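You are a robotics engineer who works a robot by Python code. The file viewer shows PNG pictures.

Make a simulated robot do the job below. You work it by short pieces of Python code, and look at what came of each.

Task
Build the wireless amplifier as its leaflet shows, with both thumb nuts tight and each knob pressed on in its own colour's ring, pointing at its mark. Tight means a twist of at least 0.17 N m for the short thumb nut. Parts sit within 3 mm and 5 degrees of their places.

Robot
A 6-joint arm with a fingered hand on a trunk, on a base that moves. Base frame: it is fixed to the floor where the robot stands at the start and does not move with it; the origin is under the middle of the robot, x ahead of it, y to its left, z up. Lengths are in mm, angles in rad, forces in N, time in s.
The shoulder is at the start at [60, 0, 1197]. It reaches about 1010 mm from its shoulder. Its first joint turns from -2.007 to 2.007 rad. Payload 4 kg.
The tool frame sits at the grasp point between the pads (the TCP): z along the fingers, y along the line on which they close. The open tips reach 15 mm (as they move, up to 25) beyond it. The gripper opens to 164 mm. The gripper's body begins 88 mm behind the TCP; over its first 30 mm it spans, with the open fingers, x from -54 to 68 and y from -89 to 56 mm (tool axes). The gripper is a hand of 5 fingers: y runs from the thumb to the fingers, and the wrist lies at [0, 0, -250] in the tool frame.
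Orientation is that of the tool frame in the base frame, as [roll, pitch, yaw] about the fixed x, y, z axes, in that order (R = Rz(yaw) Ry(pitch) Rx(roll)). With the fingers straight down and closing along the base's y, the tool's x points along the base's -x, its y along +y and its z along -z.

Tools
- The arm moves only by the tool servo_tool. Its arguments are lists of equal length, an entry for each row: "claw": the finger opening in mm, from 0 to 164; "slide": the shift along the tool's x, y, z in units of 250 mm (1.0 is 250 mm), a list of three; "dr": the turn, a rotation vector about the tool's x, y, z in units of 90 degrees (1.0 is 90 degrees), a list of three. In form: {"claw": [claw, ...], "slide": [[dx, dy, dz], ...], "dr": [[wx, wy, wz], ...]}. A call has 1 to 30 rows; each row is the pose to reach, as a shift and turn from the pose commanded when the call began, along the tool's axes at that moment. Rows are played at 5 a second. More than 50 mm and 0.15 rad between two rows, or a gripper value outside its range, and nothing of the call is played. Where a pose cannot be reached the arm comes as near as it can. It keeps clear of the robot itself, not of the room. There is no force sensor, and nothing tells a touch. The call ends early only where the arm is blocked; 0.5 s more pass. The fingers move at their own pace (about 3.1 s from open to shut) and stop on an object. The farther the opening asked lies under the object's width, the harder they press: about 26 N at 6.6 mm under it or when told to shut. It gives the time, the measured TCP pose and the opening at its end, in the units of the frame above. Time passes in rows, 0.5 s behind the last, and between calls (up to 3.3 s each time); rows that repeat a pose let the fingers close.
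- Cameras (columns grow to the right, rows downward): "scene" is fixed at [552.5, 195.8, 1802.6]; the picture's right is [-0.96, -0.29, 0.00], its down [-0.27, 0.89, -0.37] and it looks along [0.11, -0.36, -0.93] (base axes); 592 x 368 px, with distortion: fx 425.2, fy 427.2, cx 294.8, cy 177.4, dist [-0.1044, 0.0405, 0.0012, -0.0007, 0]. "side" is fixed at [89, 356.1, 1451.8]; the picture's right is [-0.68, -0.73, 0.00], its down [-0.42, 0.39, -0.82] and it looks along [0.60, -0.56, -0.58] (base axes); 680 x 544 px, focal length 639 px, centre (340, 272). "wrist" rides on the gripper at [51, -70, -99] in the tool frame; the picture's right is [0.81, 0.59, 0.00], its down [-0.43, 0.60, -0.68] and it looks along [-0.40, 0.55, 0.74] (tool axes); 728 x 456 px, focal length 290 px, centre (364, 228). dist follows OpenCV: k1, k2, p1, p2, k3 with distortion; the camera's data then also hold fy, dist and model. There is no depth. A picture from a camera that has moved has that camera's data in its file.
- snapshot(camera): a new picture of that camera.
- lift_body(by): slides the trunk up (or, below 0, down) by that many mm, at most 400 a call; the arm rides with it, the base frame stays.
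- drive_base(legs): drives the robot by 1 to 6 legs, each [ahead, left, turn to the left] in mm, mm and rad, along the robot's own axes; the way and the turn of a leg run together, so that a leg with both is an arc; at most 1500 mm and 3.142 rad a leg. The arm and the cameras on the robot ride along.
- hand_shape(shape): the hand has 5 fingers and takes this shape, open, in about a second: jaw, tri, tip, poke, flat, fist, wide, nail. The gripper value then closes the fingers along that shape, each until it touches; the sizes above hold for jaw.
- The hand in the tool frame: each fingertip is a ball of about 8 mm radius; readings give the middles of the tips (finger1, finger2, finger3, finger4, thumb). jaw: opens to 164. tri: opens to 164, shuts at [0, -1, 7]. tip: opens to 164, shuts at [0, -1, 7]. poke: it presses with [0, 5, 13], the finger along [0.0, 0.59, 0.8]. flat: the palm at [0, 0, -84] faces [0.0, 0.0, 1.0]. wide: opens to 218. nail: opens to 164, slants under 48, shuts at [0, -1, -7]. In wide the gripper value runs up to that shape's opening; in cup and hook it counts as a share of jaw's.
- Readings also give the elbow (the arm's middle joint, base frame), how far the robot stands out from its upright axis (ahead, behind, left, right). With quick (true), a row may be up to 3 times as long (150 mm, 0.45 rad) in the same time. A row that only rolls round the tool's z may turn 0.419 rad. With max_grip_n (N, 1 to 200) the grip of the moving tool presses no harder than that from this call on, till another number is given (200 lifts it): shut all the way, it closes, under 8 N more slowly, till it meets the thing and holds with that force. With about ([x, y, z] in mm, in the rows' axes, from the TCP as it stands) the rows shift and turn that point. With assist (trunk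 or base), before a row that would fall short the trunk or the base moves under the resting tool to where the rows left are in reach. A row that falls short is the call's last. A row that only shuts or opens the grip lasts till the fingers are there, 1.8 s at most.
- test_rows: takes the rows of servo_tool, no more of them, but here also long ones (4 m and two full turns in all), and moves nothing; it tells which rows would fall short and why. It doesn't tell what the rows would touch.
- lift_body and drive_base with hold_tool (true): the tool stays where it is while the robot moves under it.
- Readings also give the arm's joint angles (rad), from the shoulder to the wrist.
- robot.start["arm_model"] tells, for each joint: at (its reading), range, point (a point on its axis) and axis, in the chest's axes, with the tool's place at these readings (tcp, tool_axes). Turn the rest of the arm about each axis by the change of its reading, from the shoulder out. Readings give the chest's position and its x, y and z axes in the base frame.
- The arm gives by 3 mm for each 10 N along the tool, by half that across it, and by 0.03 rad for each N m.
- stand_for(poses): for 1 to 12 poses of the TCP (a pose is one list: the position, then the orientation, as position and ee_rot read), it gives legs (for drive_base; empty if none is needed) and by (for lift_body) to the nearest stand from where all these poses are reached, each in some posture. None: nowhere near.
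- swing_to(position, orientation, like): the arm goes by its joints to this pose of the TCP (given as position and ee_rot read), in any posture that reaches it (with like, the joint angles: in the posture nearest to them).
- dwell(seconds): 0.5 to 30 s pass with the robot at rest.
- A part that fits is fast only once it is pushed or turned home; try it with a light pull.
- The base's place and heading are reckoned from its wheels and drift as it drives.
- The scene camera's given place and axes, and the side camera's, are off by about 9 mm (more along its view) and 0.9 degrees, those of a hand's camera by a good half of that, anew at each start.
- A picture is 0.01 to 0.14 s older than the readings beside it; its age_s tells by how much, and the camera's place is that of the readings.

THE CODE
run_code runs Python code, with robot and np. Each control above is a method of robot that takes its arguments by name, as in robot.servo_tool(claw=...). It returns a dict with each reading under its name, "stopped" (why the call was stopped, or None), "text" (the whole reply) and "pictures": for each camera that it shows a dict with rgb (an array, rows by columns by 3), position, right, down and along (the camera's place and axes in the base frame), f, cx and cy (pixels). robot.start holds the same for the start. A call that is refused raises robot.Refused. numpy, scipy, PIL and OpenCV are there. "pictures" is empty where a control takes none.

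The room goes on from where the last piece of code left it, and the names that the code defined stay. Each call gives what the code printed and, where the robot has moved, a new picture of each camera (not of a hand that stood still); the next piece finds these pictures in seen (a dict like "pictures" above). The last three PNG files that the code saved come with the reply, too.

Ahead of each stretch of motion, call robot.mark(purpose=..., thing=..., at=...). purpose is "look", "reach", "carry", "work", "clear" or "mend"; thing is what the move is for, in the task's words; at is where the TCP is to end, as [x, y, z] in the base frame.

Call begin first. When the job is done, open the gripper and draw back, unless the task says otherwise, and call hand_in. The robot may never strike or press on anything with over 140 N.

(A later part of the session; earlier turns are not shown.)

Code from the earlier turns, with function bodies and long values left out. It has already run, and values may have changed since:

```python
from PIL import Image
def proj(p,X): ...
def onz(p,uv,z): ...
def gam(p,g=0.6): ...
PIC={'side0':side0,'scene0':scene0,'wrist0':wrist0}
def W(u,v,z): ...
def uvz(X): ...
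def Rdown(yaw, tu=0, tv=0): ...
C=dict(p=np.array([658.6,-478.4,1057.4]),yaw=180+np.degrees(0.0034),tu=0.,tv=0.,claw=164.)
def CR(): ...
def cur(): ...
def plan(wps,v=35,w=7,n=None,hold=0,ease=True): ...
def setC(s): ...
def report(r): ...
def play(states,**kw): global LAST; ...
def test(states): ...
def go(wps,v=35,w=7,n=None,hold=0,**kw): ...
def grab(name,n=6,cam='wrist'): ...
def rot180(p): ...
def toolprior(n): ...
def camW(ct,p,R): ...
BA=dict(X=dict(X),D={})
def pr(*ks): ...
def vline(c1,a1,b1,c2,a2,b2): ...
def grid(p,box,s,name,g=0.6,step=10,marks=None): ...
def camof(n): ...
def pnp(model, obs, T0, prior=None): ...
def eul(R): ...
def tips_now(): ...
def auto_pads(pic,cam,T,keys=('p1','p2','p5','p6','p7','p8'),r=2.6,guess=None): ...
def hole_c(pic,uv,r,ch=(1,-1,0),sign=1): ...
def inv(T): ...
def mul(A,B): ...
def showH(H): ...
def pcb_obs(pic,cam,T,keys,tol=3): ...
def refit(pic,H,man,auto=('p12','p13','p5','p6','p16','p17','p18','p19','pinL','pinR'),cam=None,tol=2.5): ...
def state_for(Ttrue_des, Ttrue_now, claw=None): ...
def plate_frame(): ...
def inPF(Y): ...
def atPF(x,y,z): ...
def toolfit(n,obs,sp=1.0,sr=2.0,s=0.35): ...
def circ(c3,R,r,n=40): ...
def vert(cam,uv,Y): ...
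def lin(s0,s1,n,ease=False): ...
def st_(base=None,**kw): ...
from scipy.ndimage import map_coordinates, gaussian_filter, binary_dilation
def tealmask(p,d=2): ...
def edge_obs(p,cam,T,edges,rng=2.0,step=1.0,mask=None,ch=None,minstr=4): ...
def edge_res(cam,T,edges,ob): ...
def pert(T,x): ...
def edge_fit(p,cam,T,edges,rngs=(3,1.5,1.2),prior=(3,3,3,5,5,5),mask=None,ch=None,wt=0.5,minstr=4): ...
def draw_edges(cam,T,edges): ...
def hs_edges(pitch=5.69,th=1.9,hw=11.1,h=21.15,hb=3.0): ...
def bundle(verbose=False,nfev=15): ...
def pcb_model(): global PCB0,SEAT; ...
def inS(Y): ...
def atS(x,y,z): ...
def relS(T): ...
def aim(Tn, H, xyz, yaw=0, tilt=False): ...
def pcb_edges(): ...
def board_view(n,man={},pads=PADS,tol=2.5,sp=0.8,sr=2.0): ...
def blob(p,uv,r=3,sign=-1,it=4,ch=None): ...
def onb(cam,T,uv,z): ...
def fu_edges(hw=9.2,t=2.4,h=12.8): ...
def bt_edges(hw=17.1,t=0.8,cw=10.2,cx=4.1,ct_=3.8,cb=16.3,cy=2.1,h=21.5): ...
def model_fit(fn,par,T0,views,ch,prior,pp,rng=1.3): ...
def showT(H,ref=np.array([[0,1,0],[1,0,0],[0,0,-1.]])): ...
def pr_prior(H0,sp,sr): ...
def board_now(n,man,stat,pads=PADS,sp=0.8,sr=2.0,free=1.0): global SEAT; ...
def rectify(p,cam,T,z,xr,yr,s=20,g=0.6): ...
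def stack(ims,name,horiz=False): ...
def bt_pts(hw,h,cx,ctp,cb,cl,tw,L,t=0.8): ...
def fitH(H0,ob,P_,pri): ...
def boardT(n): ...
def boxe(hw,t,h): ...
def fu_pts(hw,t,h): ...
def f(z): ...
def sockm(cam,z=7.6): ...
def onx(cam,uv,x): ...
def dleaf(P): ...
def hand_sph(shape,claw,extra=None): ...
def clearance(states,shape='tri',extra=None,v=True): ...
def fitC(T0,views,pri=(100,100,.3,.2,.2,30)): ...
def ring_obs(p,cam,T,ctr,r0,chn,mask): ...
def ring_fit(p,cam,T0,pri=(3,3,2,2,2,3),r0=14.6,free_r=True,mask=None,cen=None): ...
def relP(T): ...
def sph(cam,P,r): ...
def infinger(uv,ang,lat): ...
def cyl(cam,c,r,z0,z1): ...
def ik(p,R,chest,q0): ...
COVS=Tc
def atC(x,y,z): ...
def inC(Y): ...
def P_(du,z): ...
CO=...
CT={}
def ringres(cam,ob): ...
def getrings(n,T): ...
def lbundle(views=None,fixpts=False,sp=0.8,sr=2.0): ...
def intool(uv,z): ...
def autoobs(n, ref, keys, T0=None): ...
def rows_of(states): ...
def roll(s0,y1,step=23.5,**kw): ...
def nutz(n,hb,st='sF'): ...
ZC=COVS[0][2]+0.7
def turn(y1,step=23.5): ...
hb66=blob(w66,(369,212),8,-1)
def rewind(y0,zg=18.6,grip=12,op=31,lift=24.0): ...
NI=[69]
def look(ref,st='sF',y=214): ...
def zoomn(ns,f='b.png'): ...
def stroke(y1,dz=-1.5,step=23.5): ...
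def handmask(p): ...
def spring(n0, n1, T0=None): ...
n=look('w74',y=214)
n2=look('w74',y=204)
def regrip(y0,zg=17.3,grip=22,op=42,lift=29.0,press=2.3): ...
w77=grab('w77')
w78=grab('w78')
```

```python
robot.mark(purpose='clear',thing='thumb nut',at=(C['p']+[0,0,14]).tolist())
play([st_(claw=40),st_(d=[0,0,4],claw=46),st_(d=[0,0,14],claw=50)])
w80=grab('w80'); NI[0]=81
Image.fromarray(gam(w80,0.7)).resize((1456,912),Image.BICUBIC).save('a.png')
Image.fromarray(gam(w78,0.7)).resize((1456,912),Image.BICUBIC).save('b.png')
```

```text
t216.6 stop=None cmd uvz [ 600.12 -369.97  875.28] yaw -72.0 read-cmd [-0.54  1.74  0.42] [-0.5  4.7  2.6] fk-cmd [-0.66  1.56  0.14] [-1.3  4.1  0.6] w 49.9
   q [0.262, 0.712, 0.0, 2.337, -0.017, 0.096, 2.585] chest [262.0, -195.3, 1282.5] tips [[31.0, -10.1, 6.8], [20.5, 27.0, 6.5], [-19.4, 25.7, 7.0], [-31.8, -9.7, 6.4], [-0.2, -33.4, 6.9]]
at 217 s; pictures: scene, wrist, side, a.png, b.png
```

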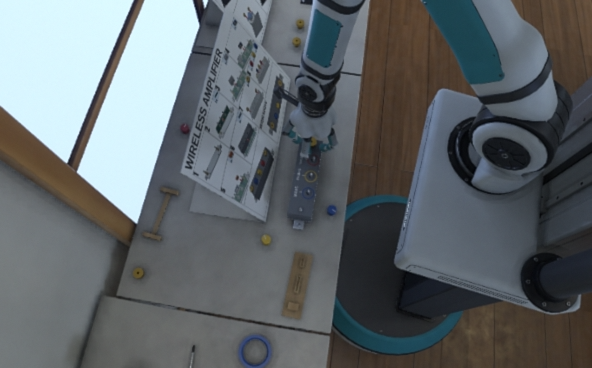

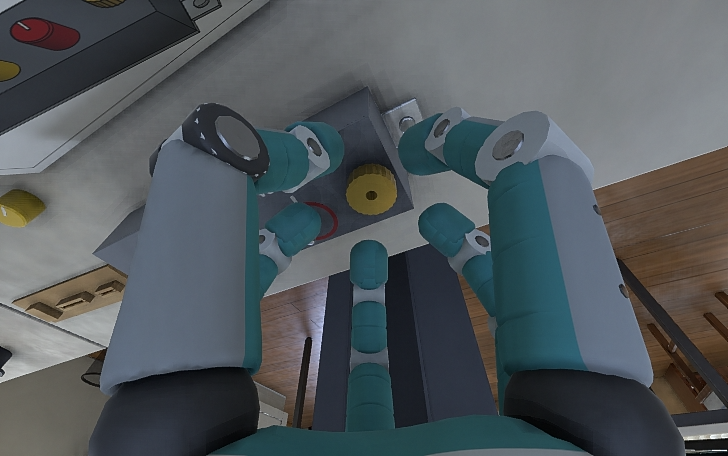

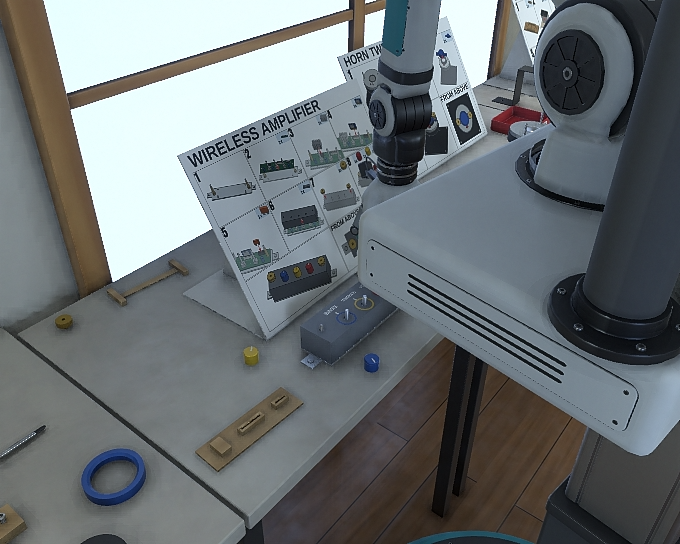

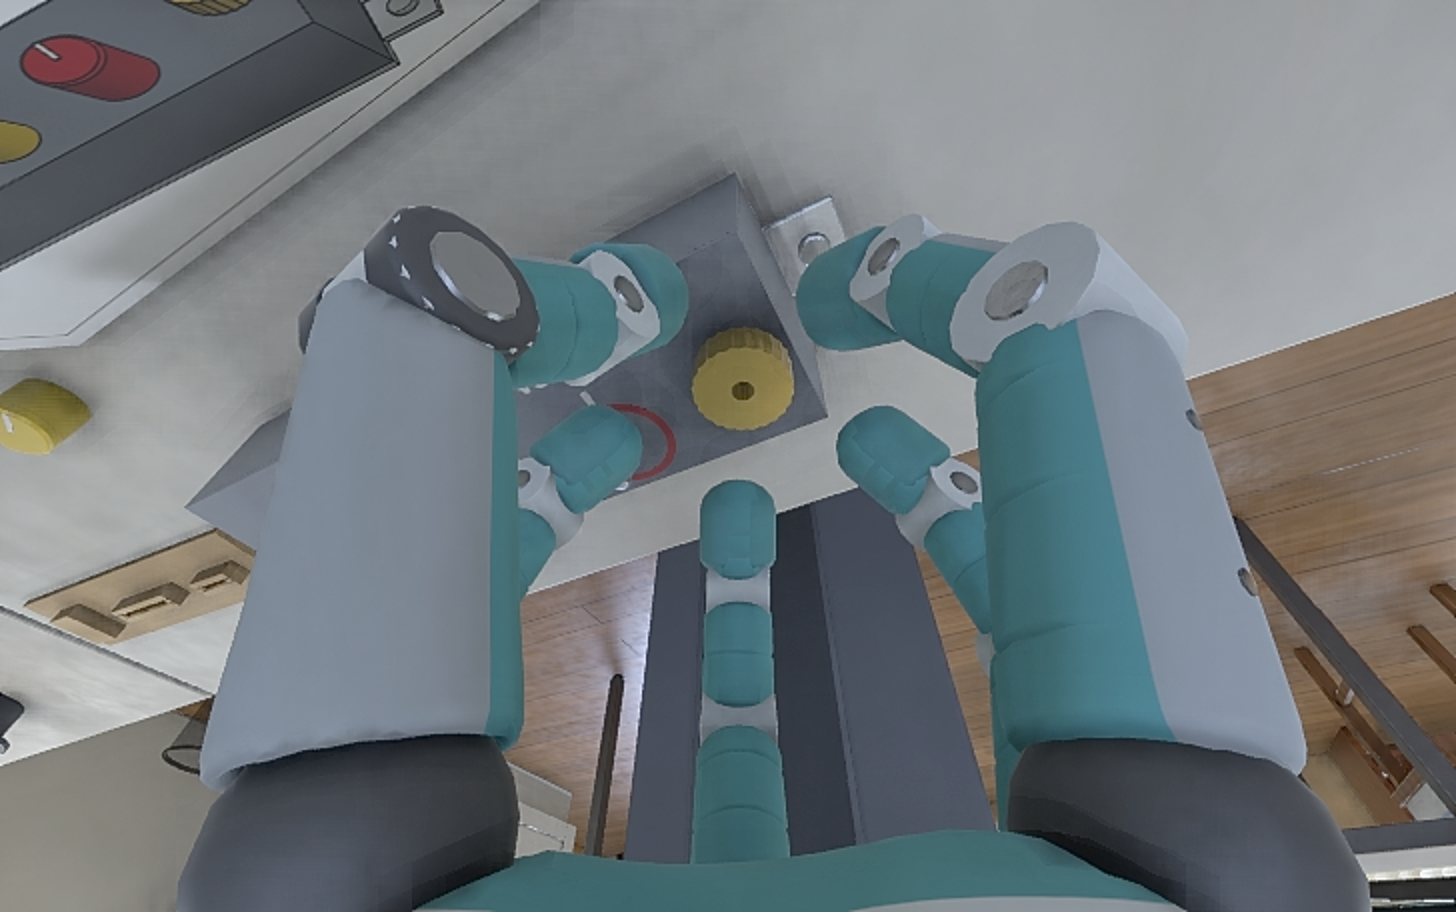

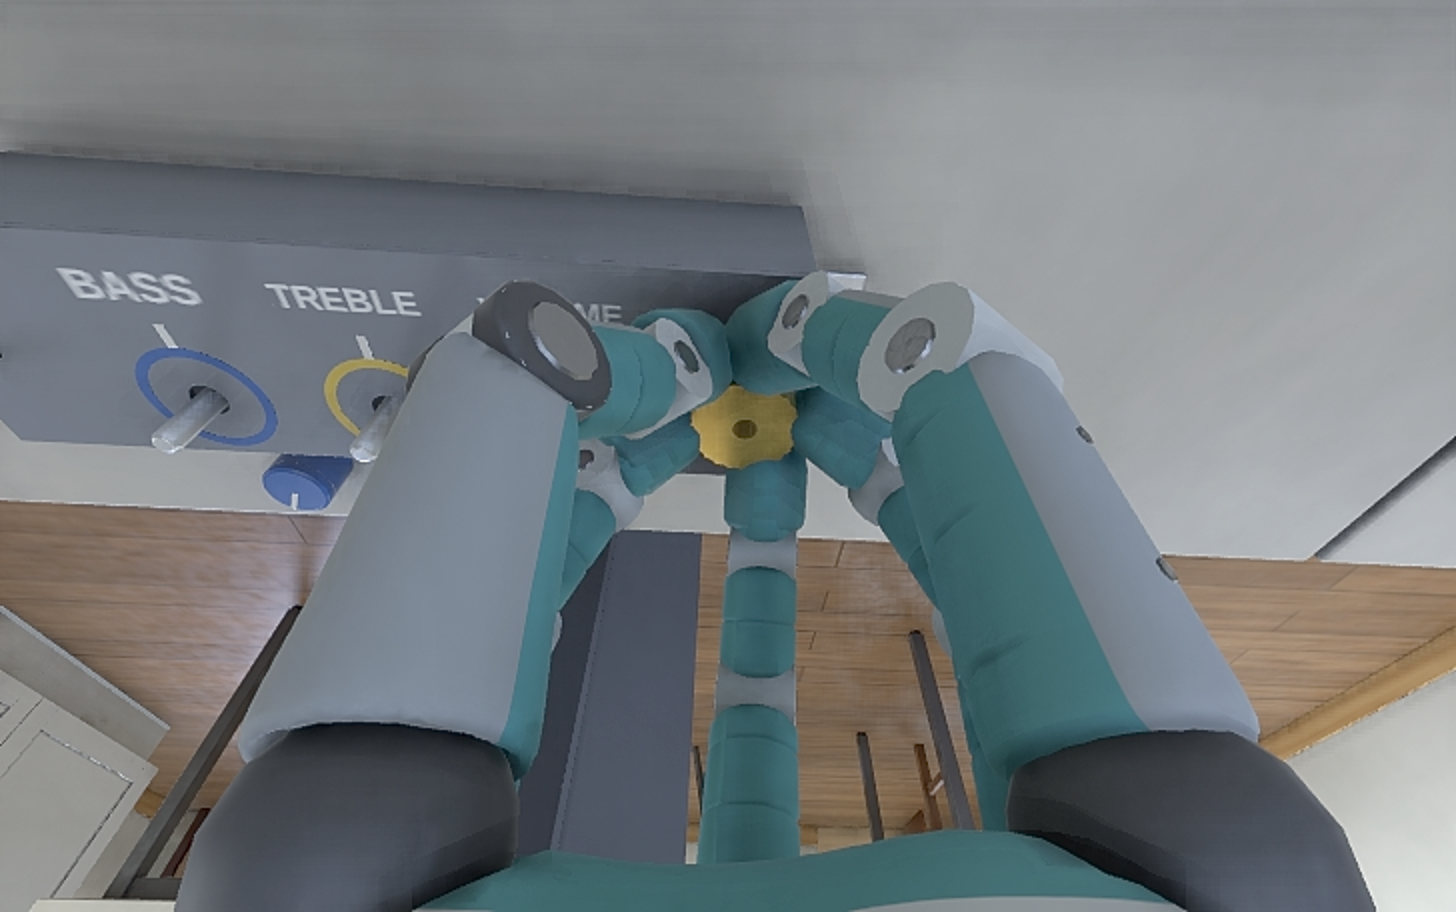

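```python
def knurl(n,T,hb,ztop,N=None,plot=False):
    p=PIC[n]; cam=camW(BA['ct'],*T); c=onz(cam,hb,COVS[0][2]+ztop); rgb=p['rgb'].astype(float); img=(rgb[...,0]-rgb[...,2])/(rgb.sum(2)+20)*3
    A=np.radians(np.arange(0,360,1.0)); rr=np.arange(10.6,13.6,0.02); R_=[]; m=tealmask(p,0); v=inC(cam['position'])-inC(c); va=np.arctan2(v[1],v[0])
    for a in A:
        uv=proj(cam,c+np.outer(rr,COVS[1]@[np.cos(a),np.sin(a),0]))-0.5; g=map_coordinates(img,[uv[:,1],uv[:,0]],order=1)
        hi,lo=g[:15].mean(),g[-15:].mean(); ok=hi-lo>0.3 and hi>0.38 and np.cos(a-va)<0.2
        R_.append(rr[0]+0.02*np.clip((g-lo)/(hi-lo),0,1).sum() if ok else np.nan)
    R_=np.array(R_); ok=np.isfinite(R_); sm=gaussian_filter(np.where(ok,R_,0),7,mode='wrap')/np.maximum(gaussian_filter(ok*1.,7,mode='wrap'),1e-3); d=np.where(ok,np.clip(R_-sm,-.25,.25),0)
    if N is None: print([(k,round(abs((d*np.exp(1j*k*A)).sum())/ok.sum()*2,3)) for k in range(16,34)]); return
    z=(d*np.exp(1j*N*A)).sum()/ok.sum()*2; ph=np.degrees(np.angle(z))/N%(360/N); print(n,'n',ok.sum(),'amp %.3f phase %.1f'%(abs(z),ph),'r %.2f'%np.nanmedian(R_)); return ph
hb=blob(w80,(371.3,195),6.5,-1); knurl('w80',toolprior('w80'),hb,13.7)
knurl('w66',CT['w66'],hb66,16.2)
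grid(w78,(60,90,420,250),3.5,'a.png',g=0.7); grid(w80,(330,75,430,225),7,'b.png',g=0.6); grid(w77,(100,30,240,140),7,'c.png',g=0.7)
```

```text
[(16, np.float64(0.014)), (17, np.float64(0.0)), (18, np.float64(0.013)), (19, np.float64(0.009)), (20, np.float64(0.014)), (21, np.float64(0.0)), (22, np.float64(0.008)), (23, np.float64(0.019)), (24, np.float64(0.043)), (25, np.float64(0.024)), (26, np.float64(0.01)), (27, np.float64(0.011)), (28, np.float64(0.005)), (29, np.float64(0.004)), (30, np.float64(0.006)), (31, np.float64(0.002)), (32, np.float64(0.008)), (33, np.float64(0.003))]
[(16, np.float64(0.019)), (17, np.float64(0.006)), (18, np.float64(0.018)), (19, np.float64(0.013)), (20, np.float64(0.026)), (21, np.float64(0.015)), (22, np.float64(0.021)), (23, np.float64(0.03)), (24, np.float64(0.04)), (25, np.float64(0.03)), (26, np.float64(0.026)), (27, np.float64(0.016)), (28, np.float64(0.023)), (29, np.float64(0.021)), (30, np.float64(0.007)), (31, np.float64(0.005)), (32, np.float64(0.003)), (33, np.float64(0.006))]
at 217 s; pictures: a.png, b.png, c.png
```

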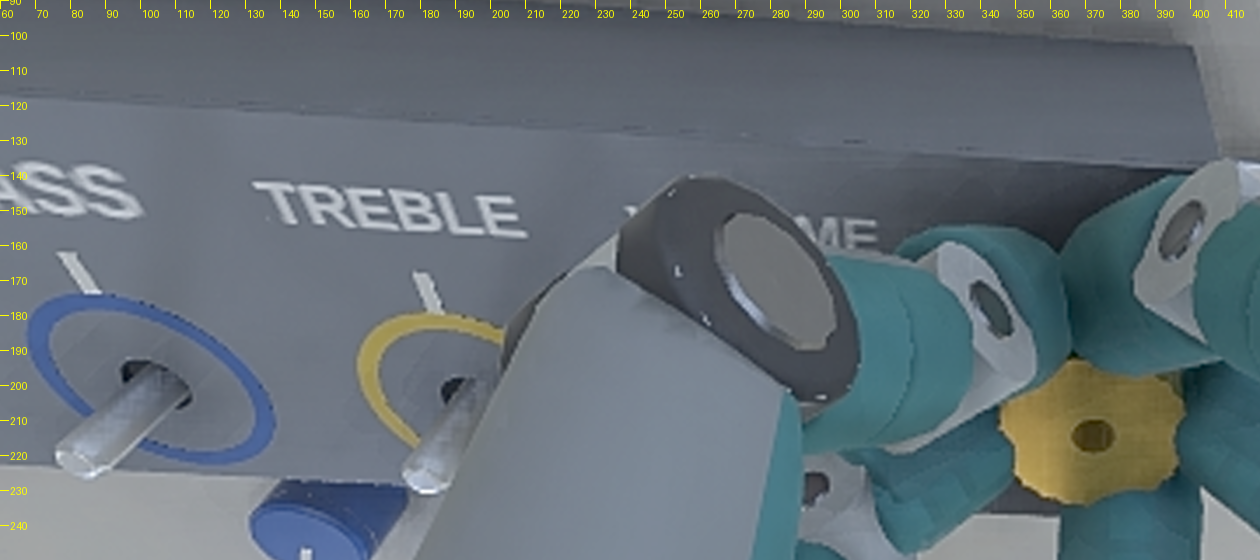

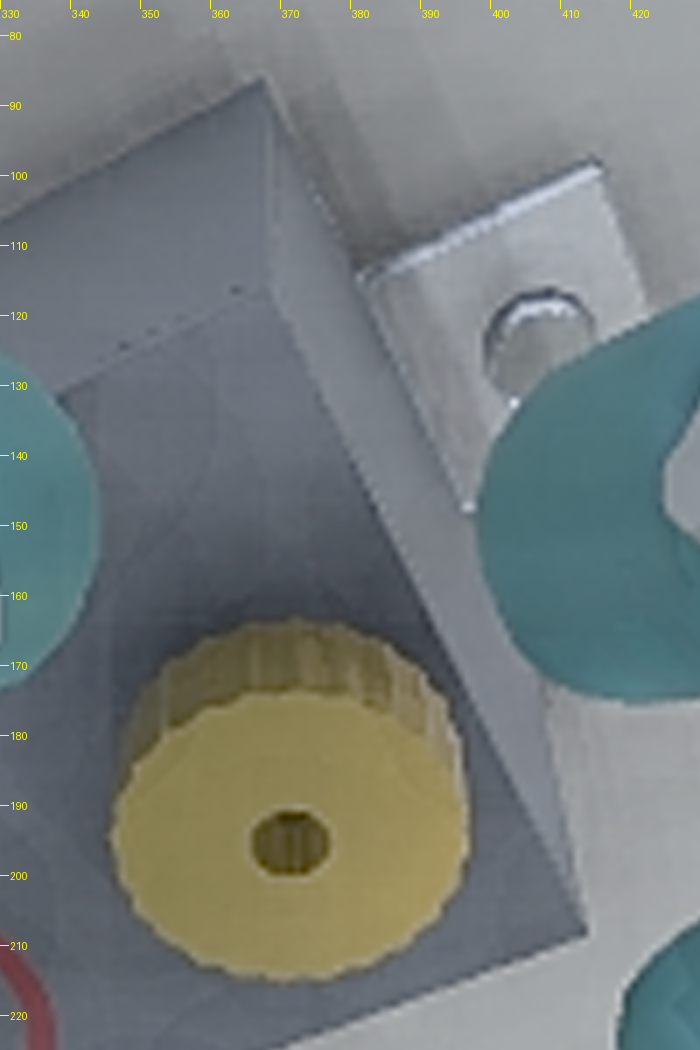

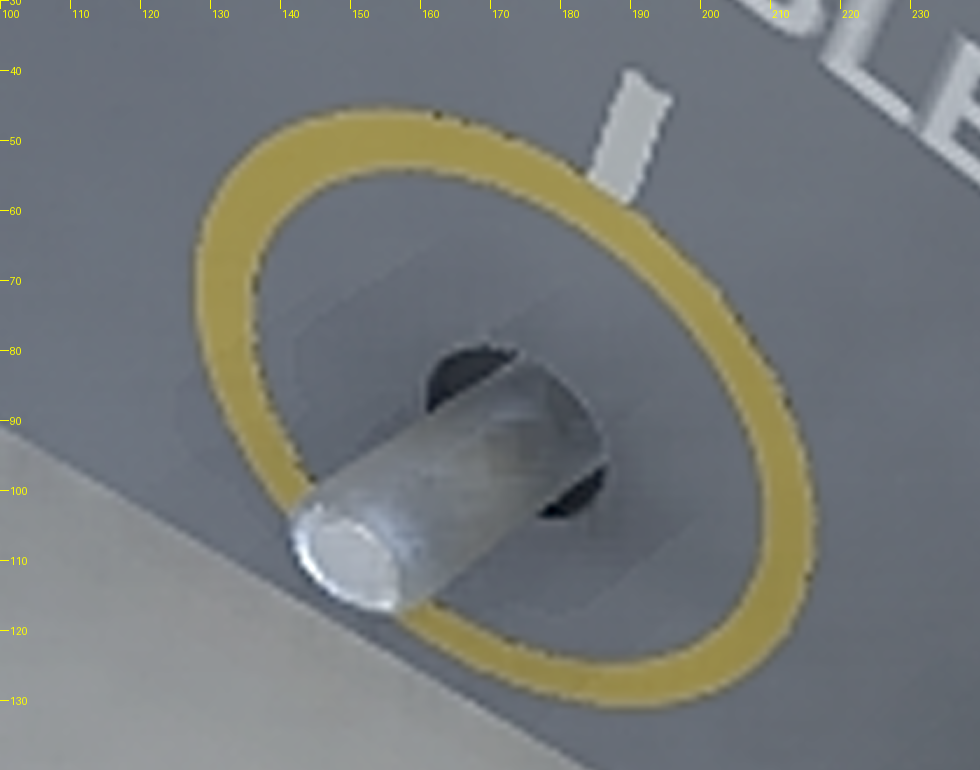

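```python
CO['w77']={'sh2':(149.8,110.2),'lfA':blob(w77,(649.5,61),5,-1)}
CO['w78']={'sh1':(83.0,222.5),'sh2':(181.2,227.7),'Rb0':(401,102.8),'Ba':(10.5,220)}
CO['w80']={'Rb0':(367.7,85.8),'Ra':(414,208.7),'Bb':(93.5,254)}
lbundle(['w77','w78','w80'],True)
for n,y in (('w73',212),('w74',216),('w75',214.6),('w76',204),('w77',214),('w78',214.5),('w80',195.5)):
    hb=blob(PIC[n],(371.5,y),7,-1); hb=blob(PIC[n],hb,7,-1); zt=nutz(n,hb); knurl(n,CT[n],hb,zt,24)
```

```text
out [('w78', 'Rb0', [0.2, 0.9]), ('w80', 'Rb0', [0.2, 1.0])]
w77 true-cmd [0.28 1.56 0.24] [-3.8  8.4 -2. ] tcp in cover [ -0.42 -86.55  16.23] +- [0.13 0.07 0.18] {'cov_b': 17, 'cov_y': 42, 'cov_r': 18}
w78 true-cmd [ 0.8   1.58 -0.07] [2.4 1.8 4.7] tcp in cover [  0.11 -86.54  16.91] +- [0.25 0.13 0.23] {'cov_b': 41, 'cov_y': 21}
w80 true-cmd [1.12 0.73 0.02] [ 2.2  4.5 -1.9] tcp in cover [  0.41 -87.4   31.  ] +- [0.34 0.12 0.39] {'cov_r': 17}
w73 nut top z 14.08 side miss [-0.13  0.  ]
w73 n 145 amp 0.051 phase 10.5 r 12.34
w74 nut top z 13.98 side miss [0.1 0.1]
w74 n 111 amp 0.099 phase 3.0 r 12.30
w75 nut top z 13.94 side miss [-0.01 -0.01]
w75 n 203 amp 0.061 phase 4.6 r 12.31
w76 nut top z 13.82 side miss [-0.16 -0.14]
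w76 n 183 amp 0.041 phase 4.2 r 12.23
w77 nut top z 13.21 side miss [-0.19  0.21]
w77 n 158 amp 0.061 phase 3.9 r 12.29
w78 nut top z 14.19 side miss [ 0.   -0.04]
w78 n 133 amp 0.038 phase 13.0 r 12.38
w80 nut top z 14.00 side miss [-0.08 -0.16]
w80 n 203 amp 0.043 phase 1.1 r 12.34
at 217 s; pictures: none, as the robot has not moved
```

```python
def final_twist(y1,n=4):
    robot.mark(purpose='work',thing='thumb nut',at=(C['p']+[0,0,1]).tolist())
    y0=C['yaw']; play([st_(d=[0,0,1.0],yaw=y0+(y1-y0)*a) for a in np.cumsum([.7]+[1]*(n-1))/(n-.3)])
    a='w%d'%NI[0]; NI[0]+=1; grab(a)
    robot.mark(purpose='clear',thing='thumb nut',at=C['p'].tolist())
    play([st_(claw=40),st_(claw=40)])
    b='w%d'%NI[0]; NI[0]+=1; grab(b); spring(a,b); return a,b
s=cur(); z=lambda h:np.r_[s[:2],ZC+h]; y0=-48; zg=17.7
rows=[st_(p=z(28),yaw=-64,claw=42),st_(p=z(24),yaw=-56,claw=36),st_(p=z(zg+1.5),yaw=y0,claw=33),st_(p=z(zg),yaw=y0,claw=29),st_(p=z(zg),yaw=y0,claw=0),st_(p=z(zg-2.3),yaw=y0,claw=0)]
print([round(float((r[3]-114.8)%360)) for r in rows])
robot.mark(purpose='reach',thing='thumb nut',at=rows[-1][:3].tolist())
play(rows,max_grip_n=24)
w81=grab('w81'); NI[0]=82
a_,b_=final_twist(-80); zoomn(['w81',a_,b_])
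```

```text
[181, 189, 197, 197, 197, 197]
t218.9 stop=None cmd uvz [ 600.12 -369.97  860.38] yaw -48.0 read-cmd [ 0.16  1.64 -1.28] [-1.7  3.3 -2.2] fk-cmd [-1.03  1.45  0.56] [-1.8  1.1 -2.3] w 27.2
   q [0.262, 0.759, 0.0, 2.32, -0.026, 0.063, 2.178] chest [261.8, -195.6, 1282.6] tips [[15.5, -5.9, 3.6], [9.2, 14.0, 4.5], [-9.7, 14.1, 3.9], [-16.2, -5.4, 4.0], [0.1, -17.2, 5.1]]
t220.2 stop=None cmd uvz [ 600.12 -369.97  861.38] yaw -80.0 read-cmd [ 0.61  1.27 -2.48] [0.7 1.7 6.3] fk-cmd [-0.61  1.3  -0.64] [1.2 0.6 7.3] w 26.7
   q [0.265, 0.759, 0.0, 2.32, 0.026, 0.063, 2.672] chest [262.4, -195.5, 1282.5] tips [[13.8, -11.7, 3.5], [14.3, 9.9, 3.7], [-5.0, 17.4, 3.4], [-16.7, -2.4, 4.3], [-0.4, -17.0, 4.1]]
t222.1 stop=None cmd uvz [ 600.12 -369.97  861.38] yaw -80.0 read-cmd [-0.73  1.06  0.22] [1.7 1.9 3.3] fk-cmd [-1.    1.39  0.44] [1.2 1.5 3.3] w 40.2
   q [0.265, 0.756, 0.0, 2.321, 0.021, 0.066, 2.681] chest [262.1, -195.4, 1282.6] tips [[27.3, -8.9, 6.7], [17.5, 21.2, 7.4], [-16.3, 23.0, 6.2], [-25.8, -7.4, 7.3], [-0.6, -28.1, 6.3]]
n 122 med px 0.12934341786515802 shift [-0.22  0.11  1.17] turn mrad [ 0.02  0.81 -3.74] +- 0.0821936216657959 => 0.12 Nm
at 222 s; pictures: scene, wrist, side, b.png
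```

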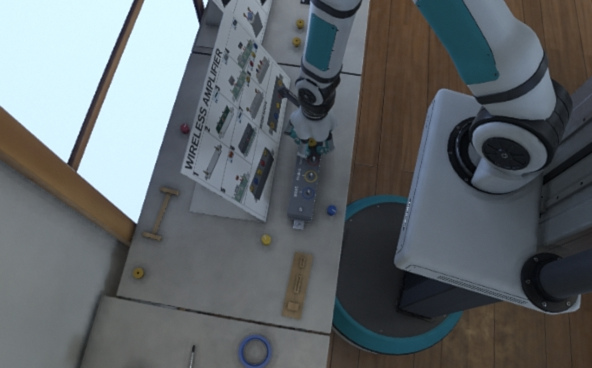

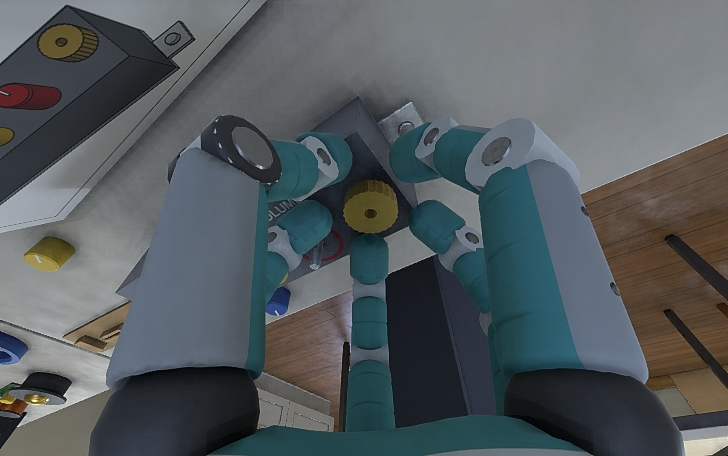

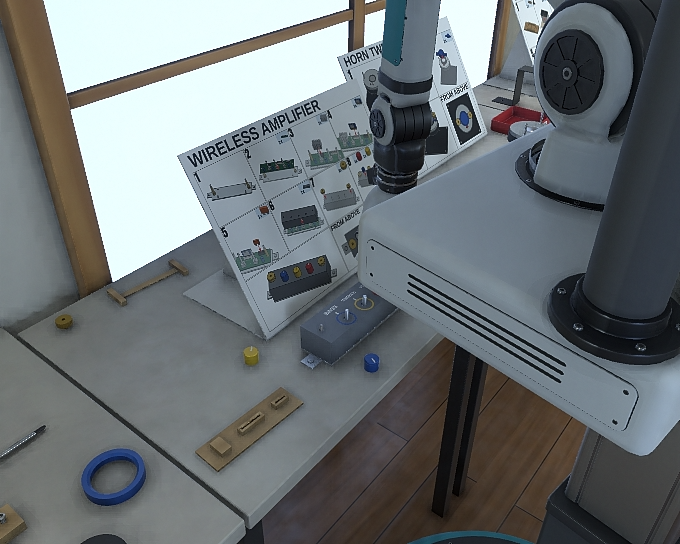

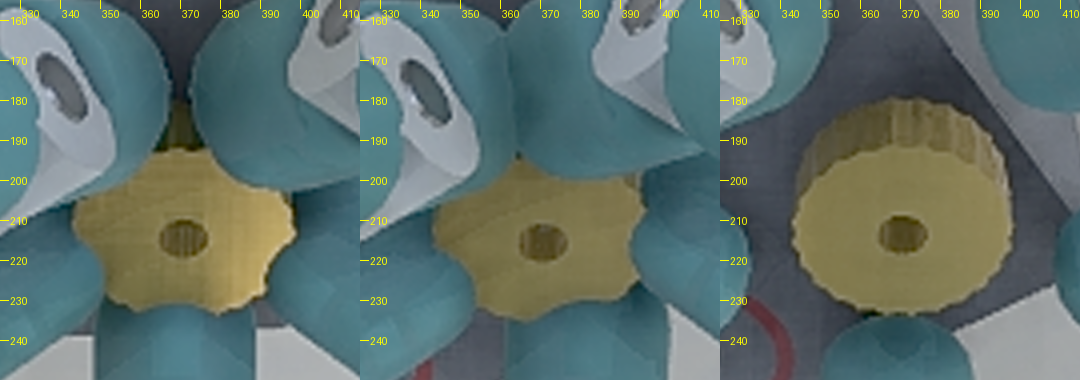

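```python
print(a_,b_)
grid(PIC[b_],(290,85,430,280),6,'a.png',g=0.6)
Tb_=toolprior(b_)
for n,y in (('w81',214.5),(a_,215.5),(b_,213.3)):
    hb=blob(PIC[n],(370.8,y),7,-1); hb=blob(PIC[n],hb,7,-1); knurl(n,toolprior(n),hb,13.8,24)
print(inC(Tb_[0]))
```

```text
w82 w83
w81 n 136 amp 0.010 phase 1.6 r 12.41
w82 n 87 amp 0.026 phase 0.2 r 12.28
w83 n 203 amp 0.019 phase 0.3 r 12.49
[ -1.2  -87.09  17.23]
at 222 s; pictures: a.png
```

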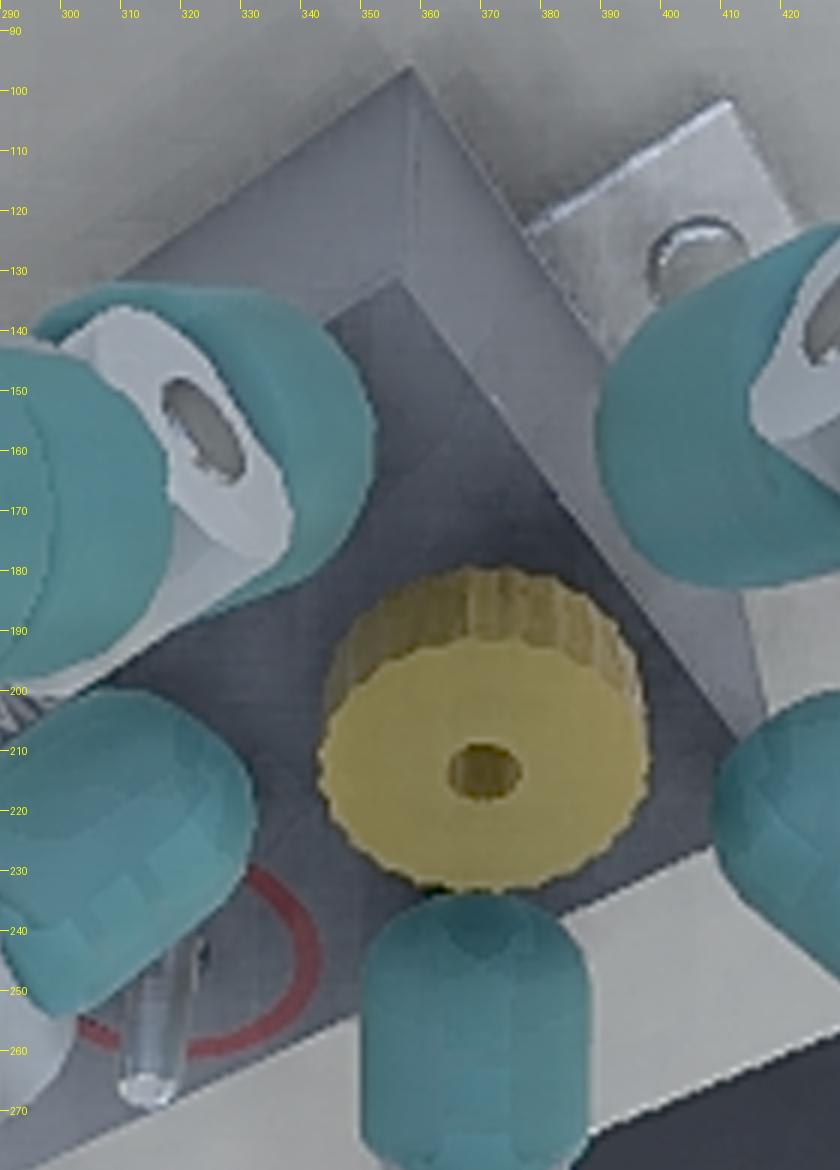

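```python
P0F=C['p'].copy()
def thumb_state(P0,yaw,d,h,claw=38):
    p=P0+Rdown(yaw)@np.array([0,d,0]); p[2]=ZC+h; return np.r_[p,yaw,0,0,claw]
C['tu']=C['tv']=0.0
rows=[thumb_state(P0F,-80,0,24,40),thumb_state(P0F,-73,0,29,40)]
rows+=roll(rows[-1],-13); rows+=[thumb_state(P0F,-6.3,2,23,37),thumb_state(P0F,-6.3,3.5,18.0,37)]
robot.mark(purpose='reach',thing='thumb nut',at=rows[-1][:3].tolist())
print(clearance(rows,'jaw',v=False))
play(rows,max_grip_n=200)
w84=grab('w84')
robot.mark(purpose='work',thing='thumb nut',at=thumb_state(P0F,-6.3,15,18)[:3].tolist())
play([thumb_state(P0F,-6.3,d,18.0,37) for d in (7,11,15)])
w85=grab('w85'); x=spring('w84','w85'); print('moved in tool',Rdown(-6.3).T@x[:3],'commanded 11.5')
grid(w84,(300,120,440,260),4,'a.png',g=0.6); grid(w85,(300,120,440,260),4,'b.png',g=0.6); stack([Image.open('a.png'),Image.open('b.png')],'b.png',True)
```

```text
54.2223354931763
t224.2 stop=None cmd uvz [ 599.26 -373.36  862.98] yaw -6.3 read-cmd [ 0.12  1.52 -1.58] [1.7 0.8 1. ] fk-cmd [-1.21  1.06 -0.6 ] [ 2.5  1.1 -0.8] w 35.8
   q [0.278, 0.754, 0.0, 2.321, 0.044, 0.068, 1.363] chest [262.3, -195.2, 1282.5] tips [[21.4, -6.7, 5.0], [12.4, 17.3, 3.9], [-12.2, 17.2, 5.5], [-21.0, -7.2, 4.7], [0.8, -22.8, 4.6]]
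t225.3 stop=None cmd uvz [ 596.42 -384.5   862.98] yaw -6.3 read-cmd [ 0.58  2.9  -0.48] [3.7 0.6 1. ] fk-cmd [-1.91  2.73  0.4 ] [4.2 0.3 0.5] w 38.0
   q [0.309, 0.752, 0.0, 2.318, 0.068, 0.073, 1.307] chest [261.4, -195.1, 1282.6] tips [[24.6, -7.4, 5.7], [15.2, 21.4, 7.0], [-15.3, 21.4, 7.2], [-25.1, -8.0, 6.1], [0.0, -31.6, 7.9]]
n 100 med px 1.021103375351771 shift [ -2.53 -10.47   0.6 ] turn mrad [ 0.77 -2.48  0.24] +- 0.14134281818944947 => -0.01 Nm
moved in tool [ 0.13 10.77 -0.6 ] commanded 11.5
at 225 s; pictures: scene, wrist, side, a.png, b.png
```

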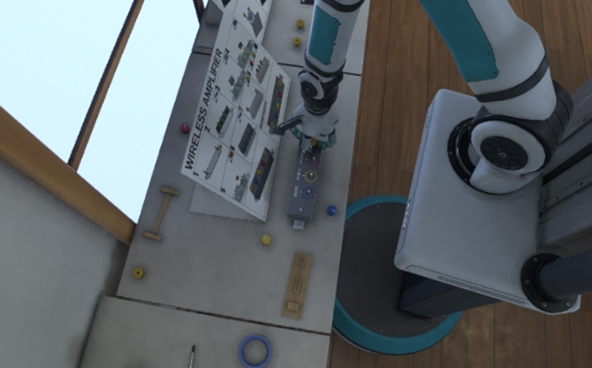

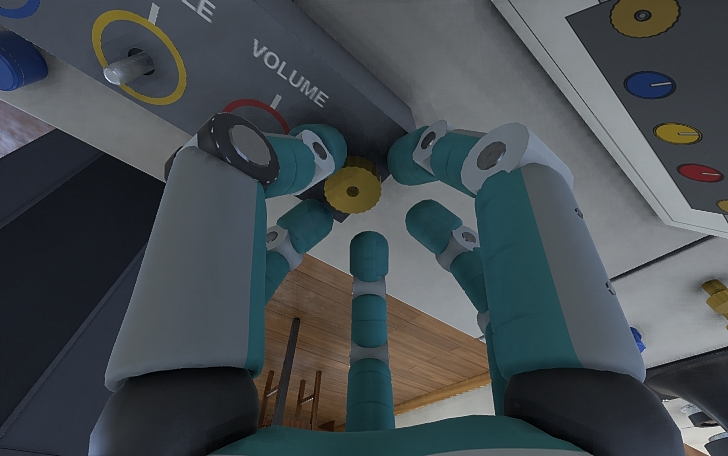

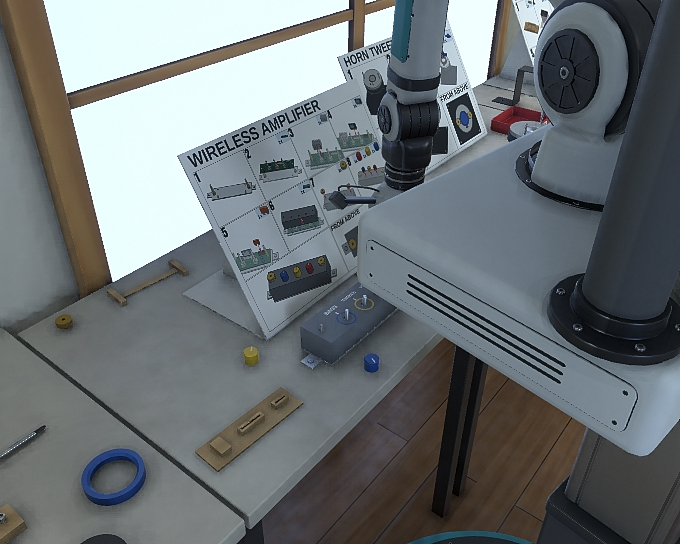

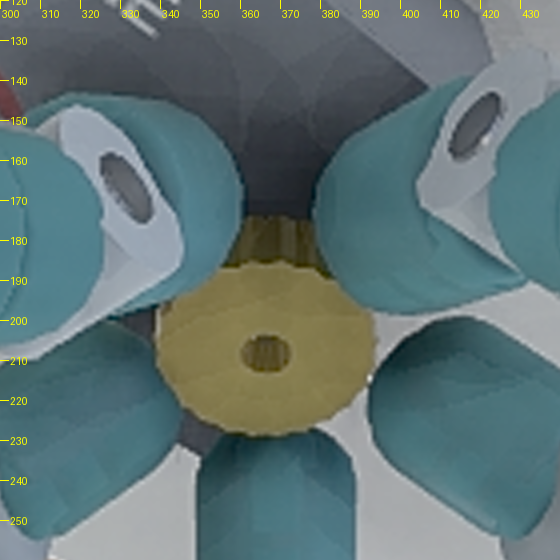

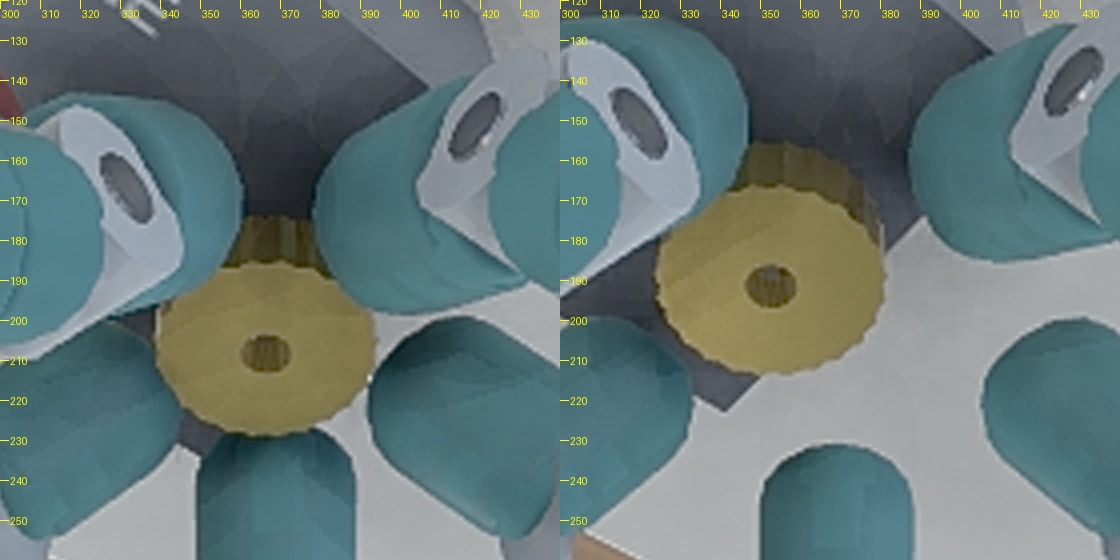

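```python
import inspect
NI[0]=max(NI[0],86)
p=robot.snapshot(camera='wrist')['pictures']['wrist']; Image.fromarray(p['rgb']).resize((1456,912),Image.LANCZOS).save('a.png')
p=robot.snapshot(camera='side')['pictures']['side']; Image.fromarray(p['rgb']).resize((1360,1088),Image.LANCZOS).save('b.png')
p=robot.snapshot(camera='scene')['pictures']['scene']; Image.fromarray(p['rgb']).resize((1184,736),Image.LANCZOS).save('c.png')
```

```text
at 225 s; pictures: a.png, b.png, c.png
```

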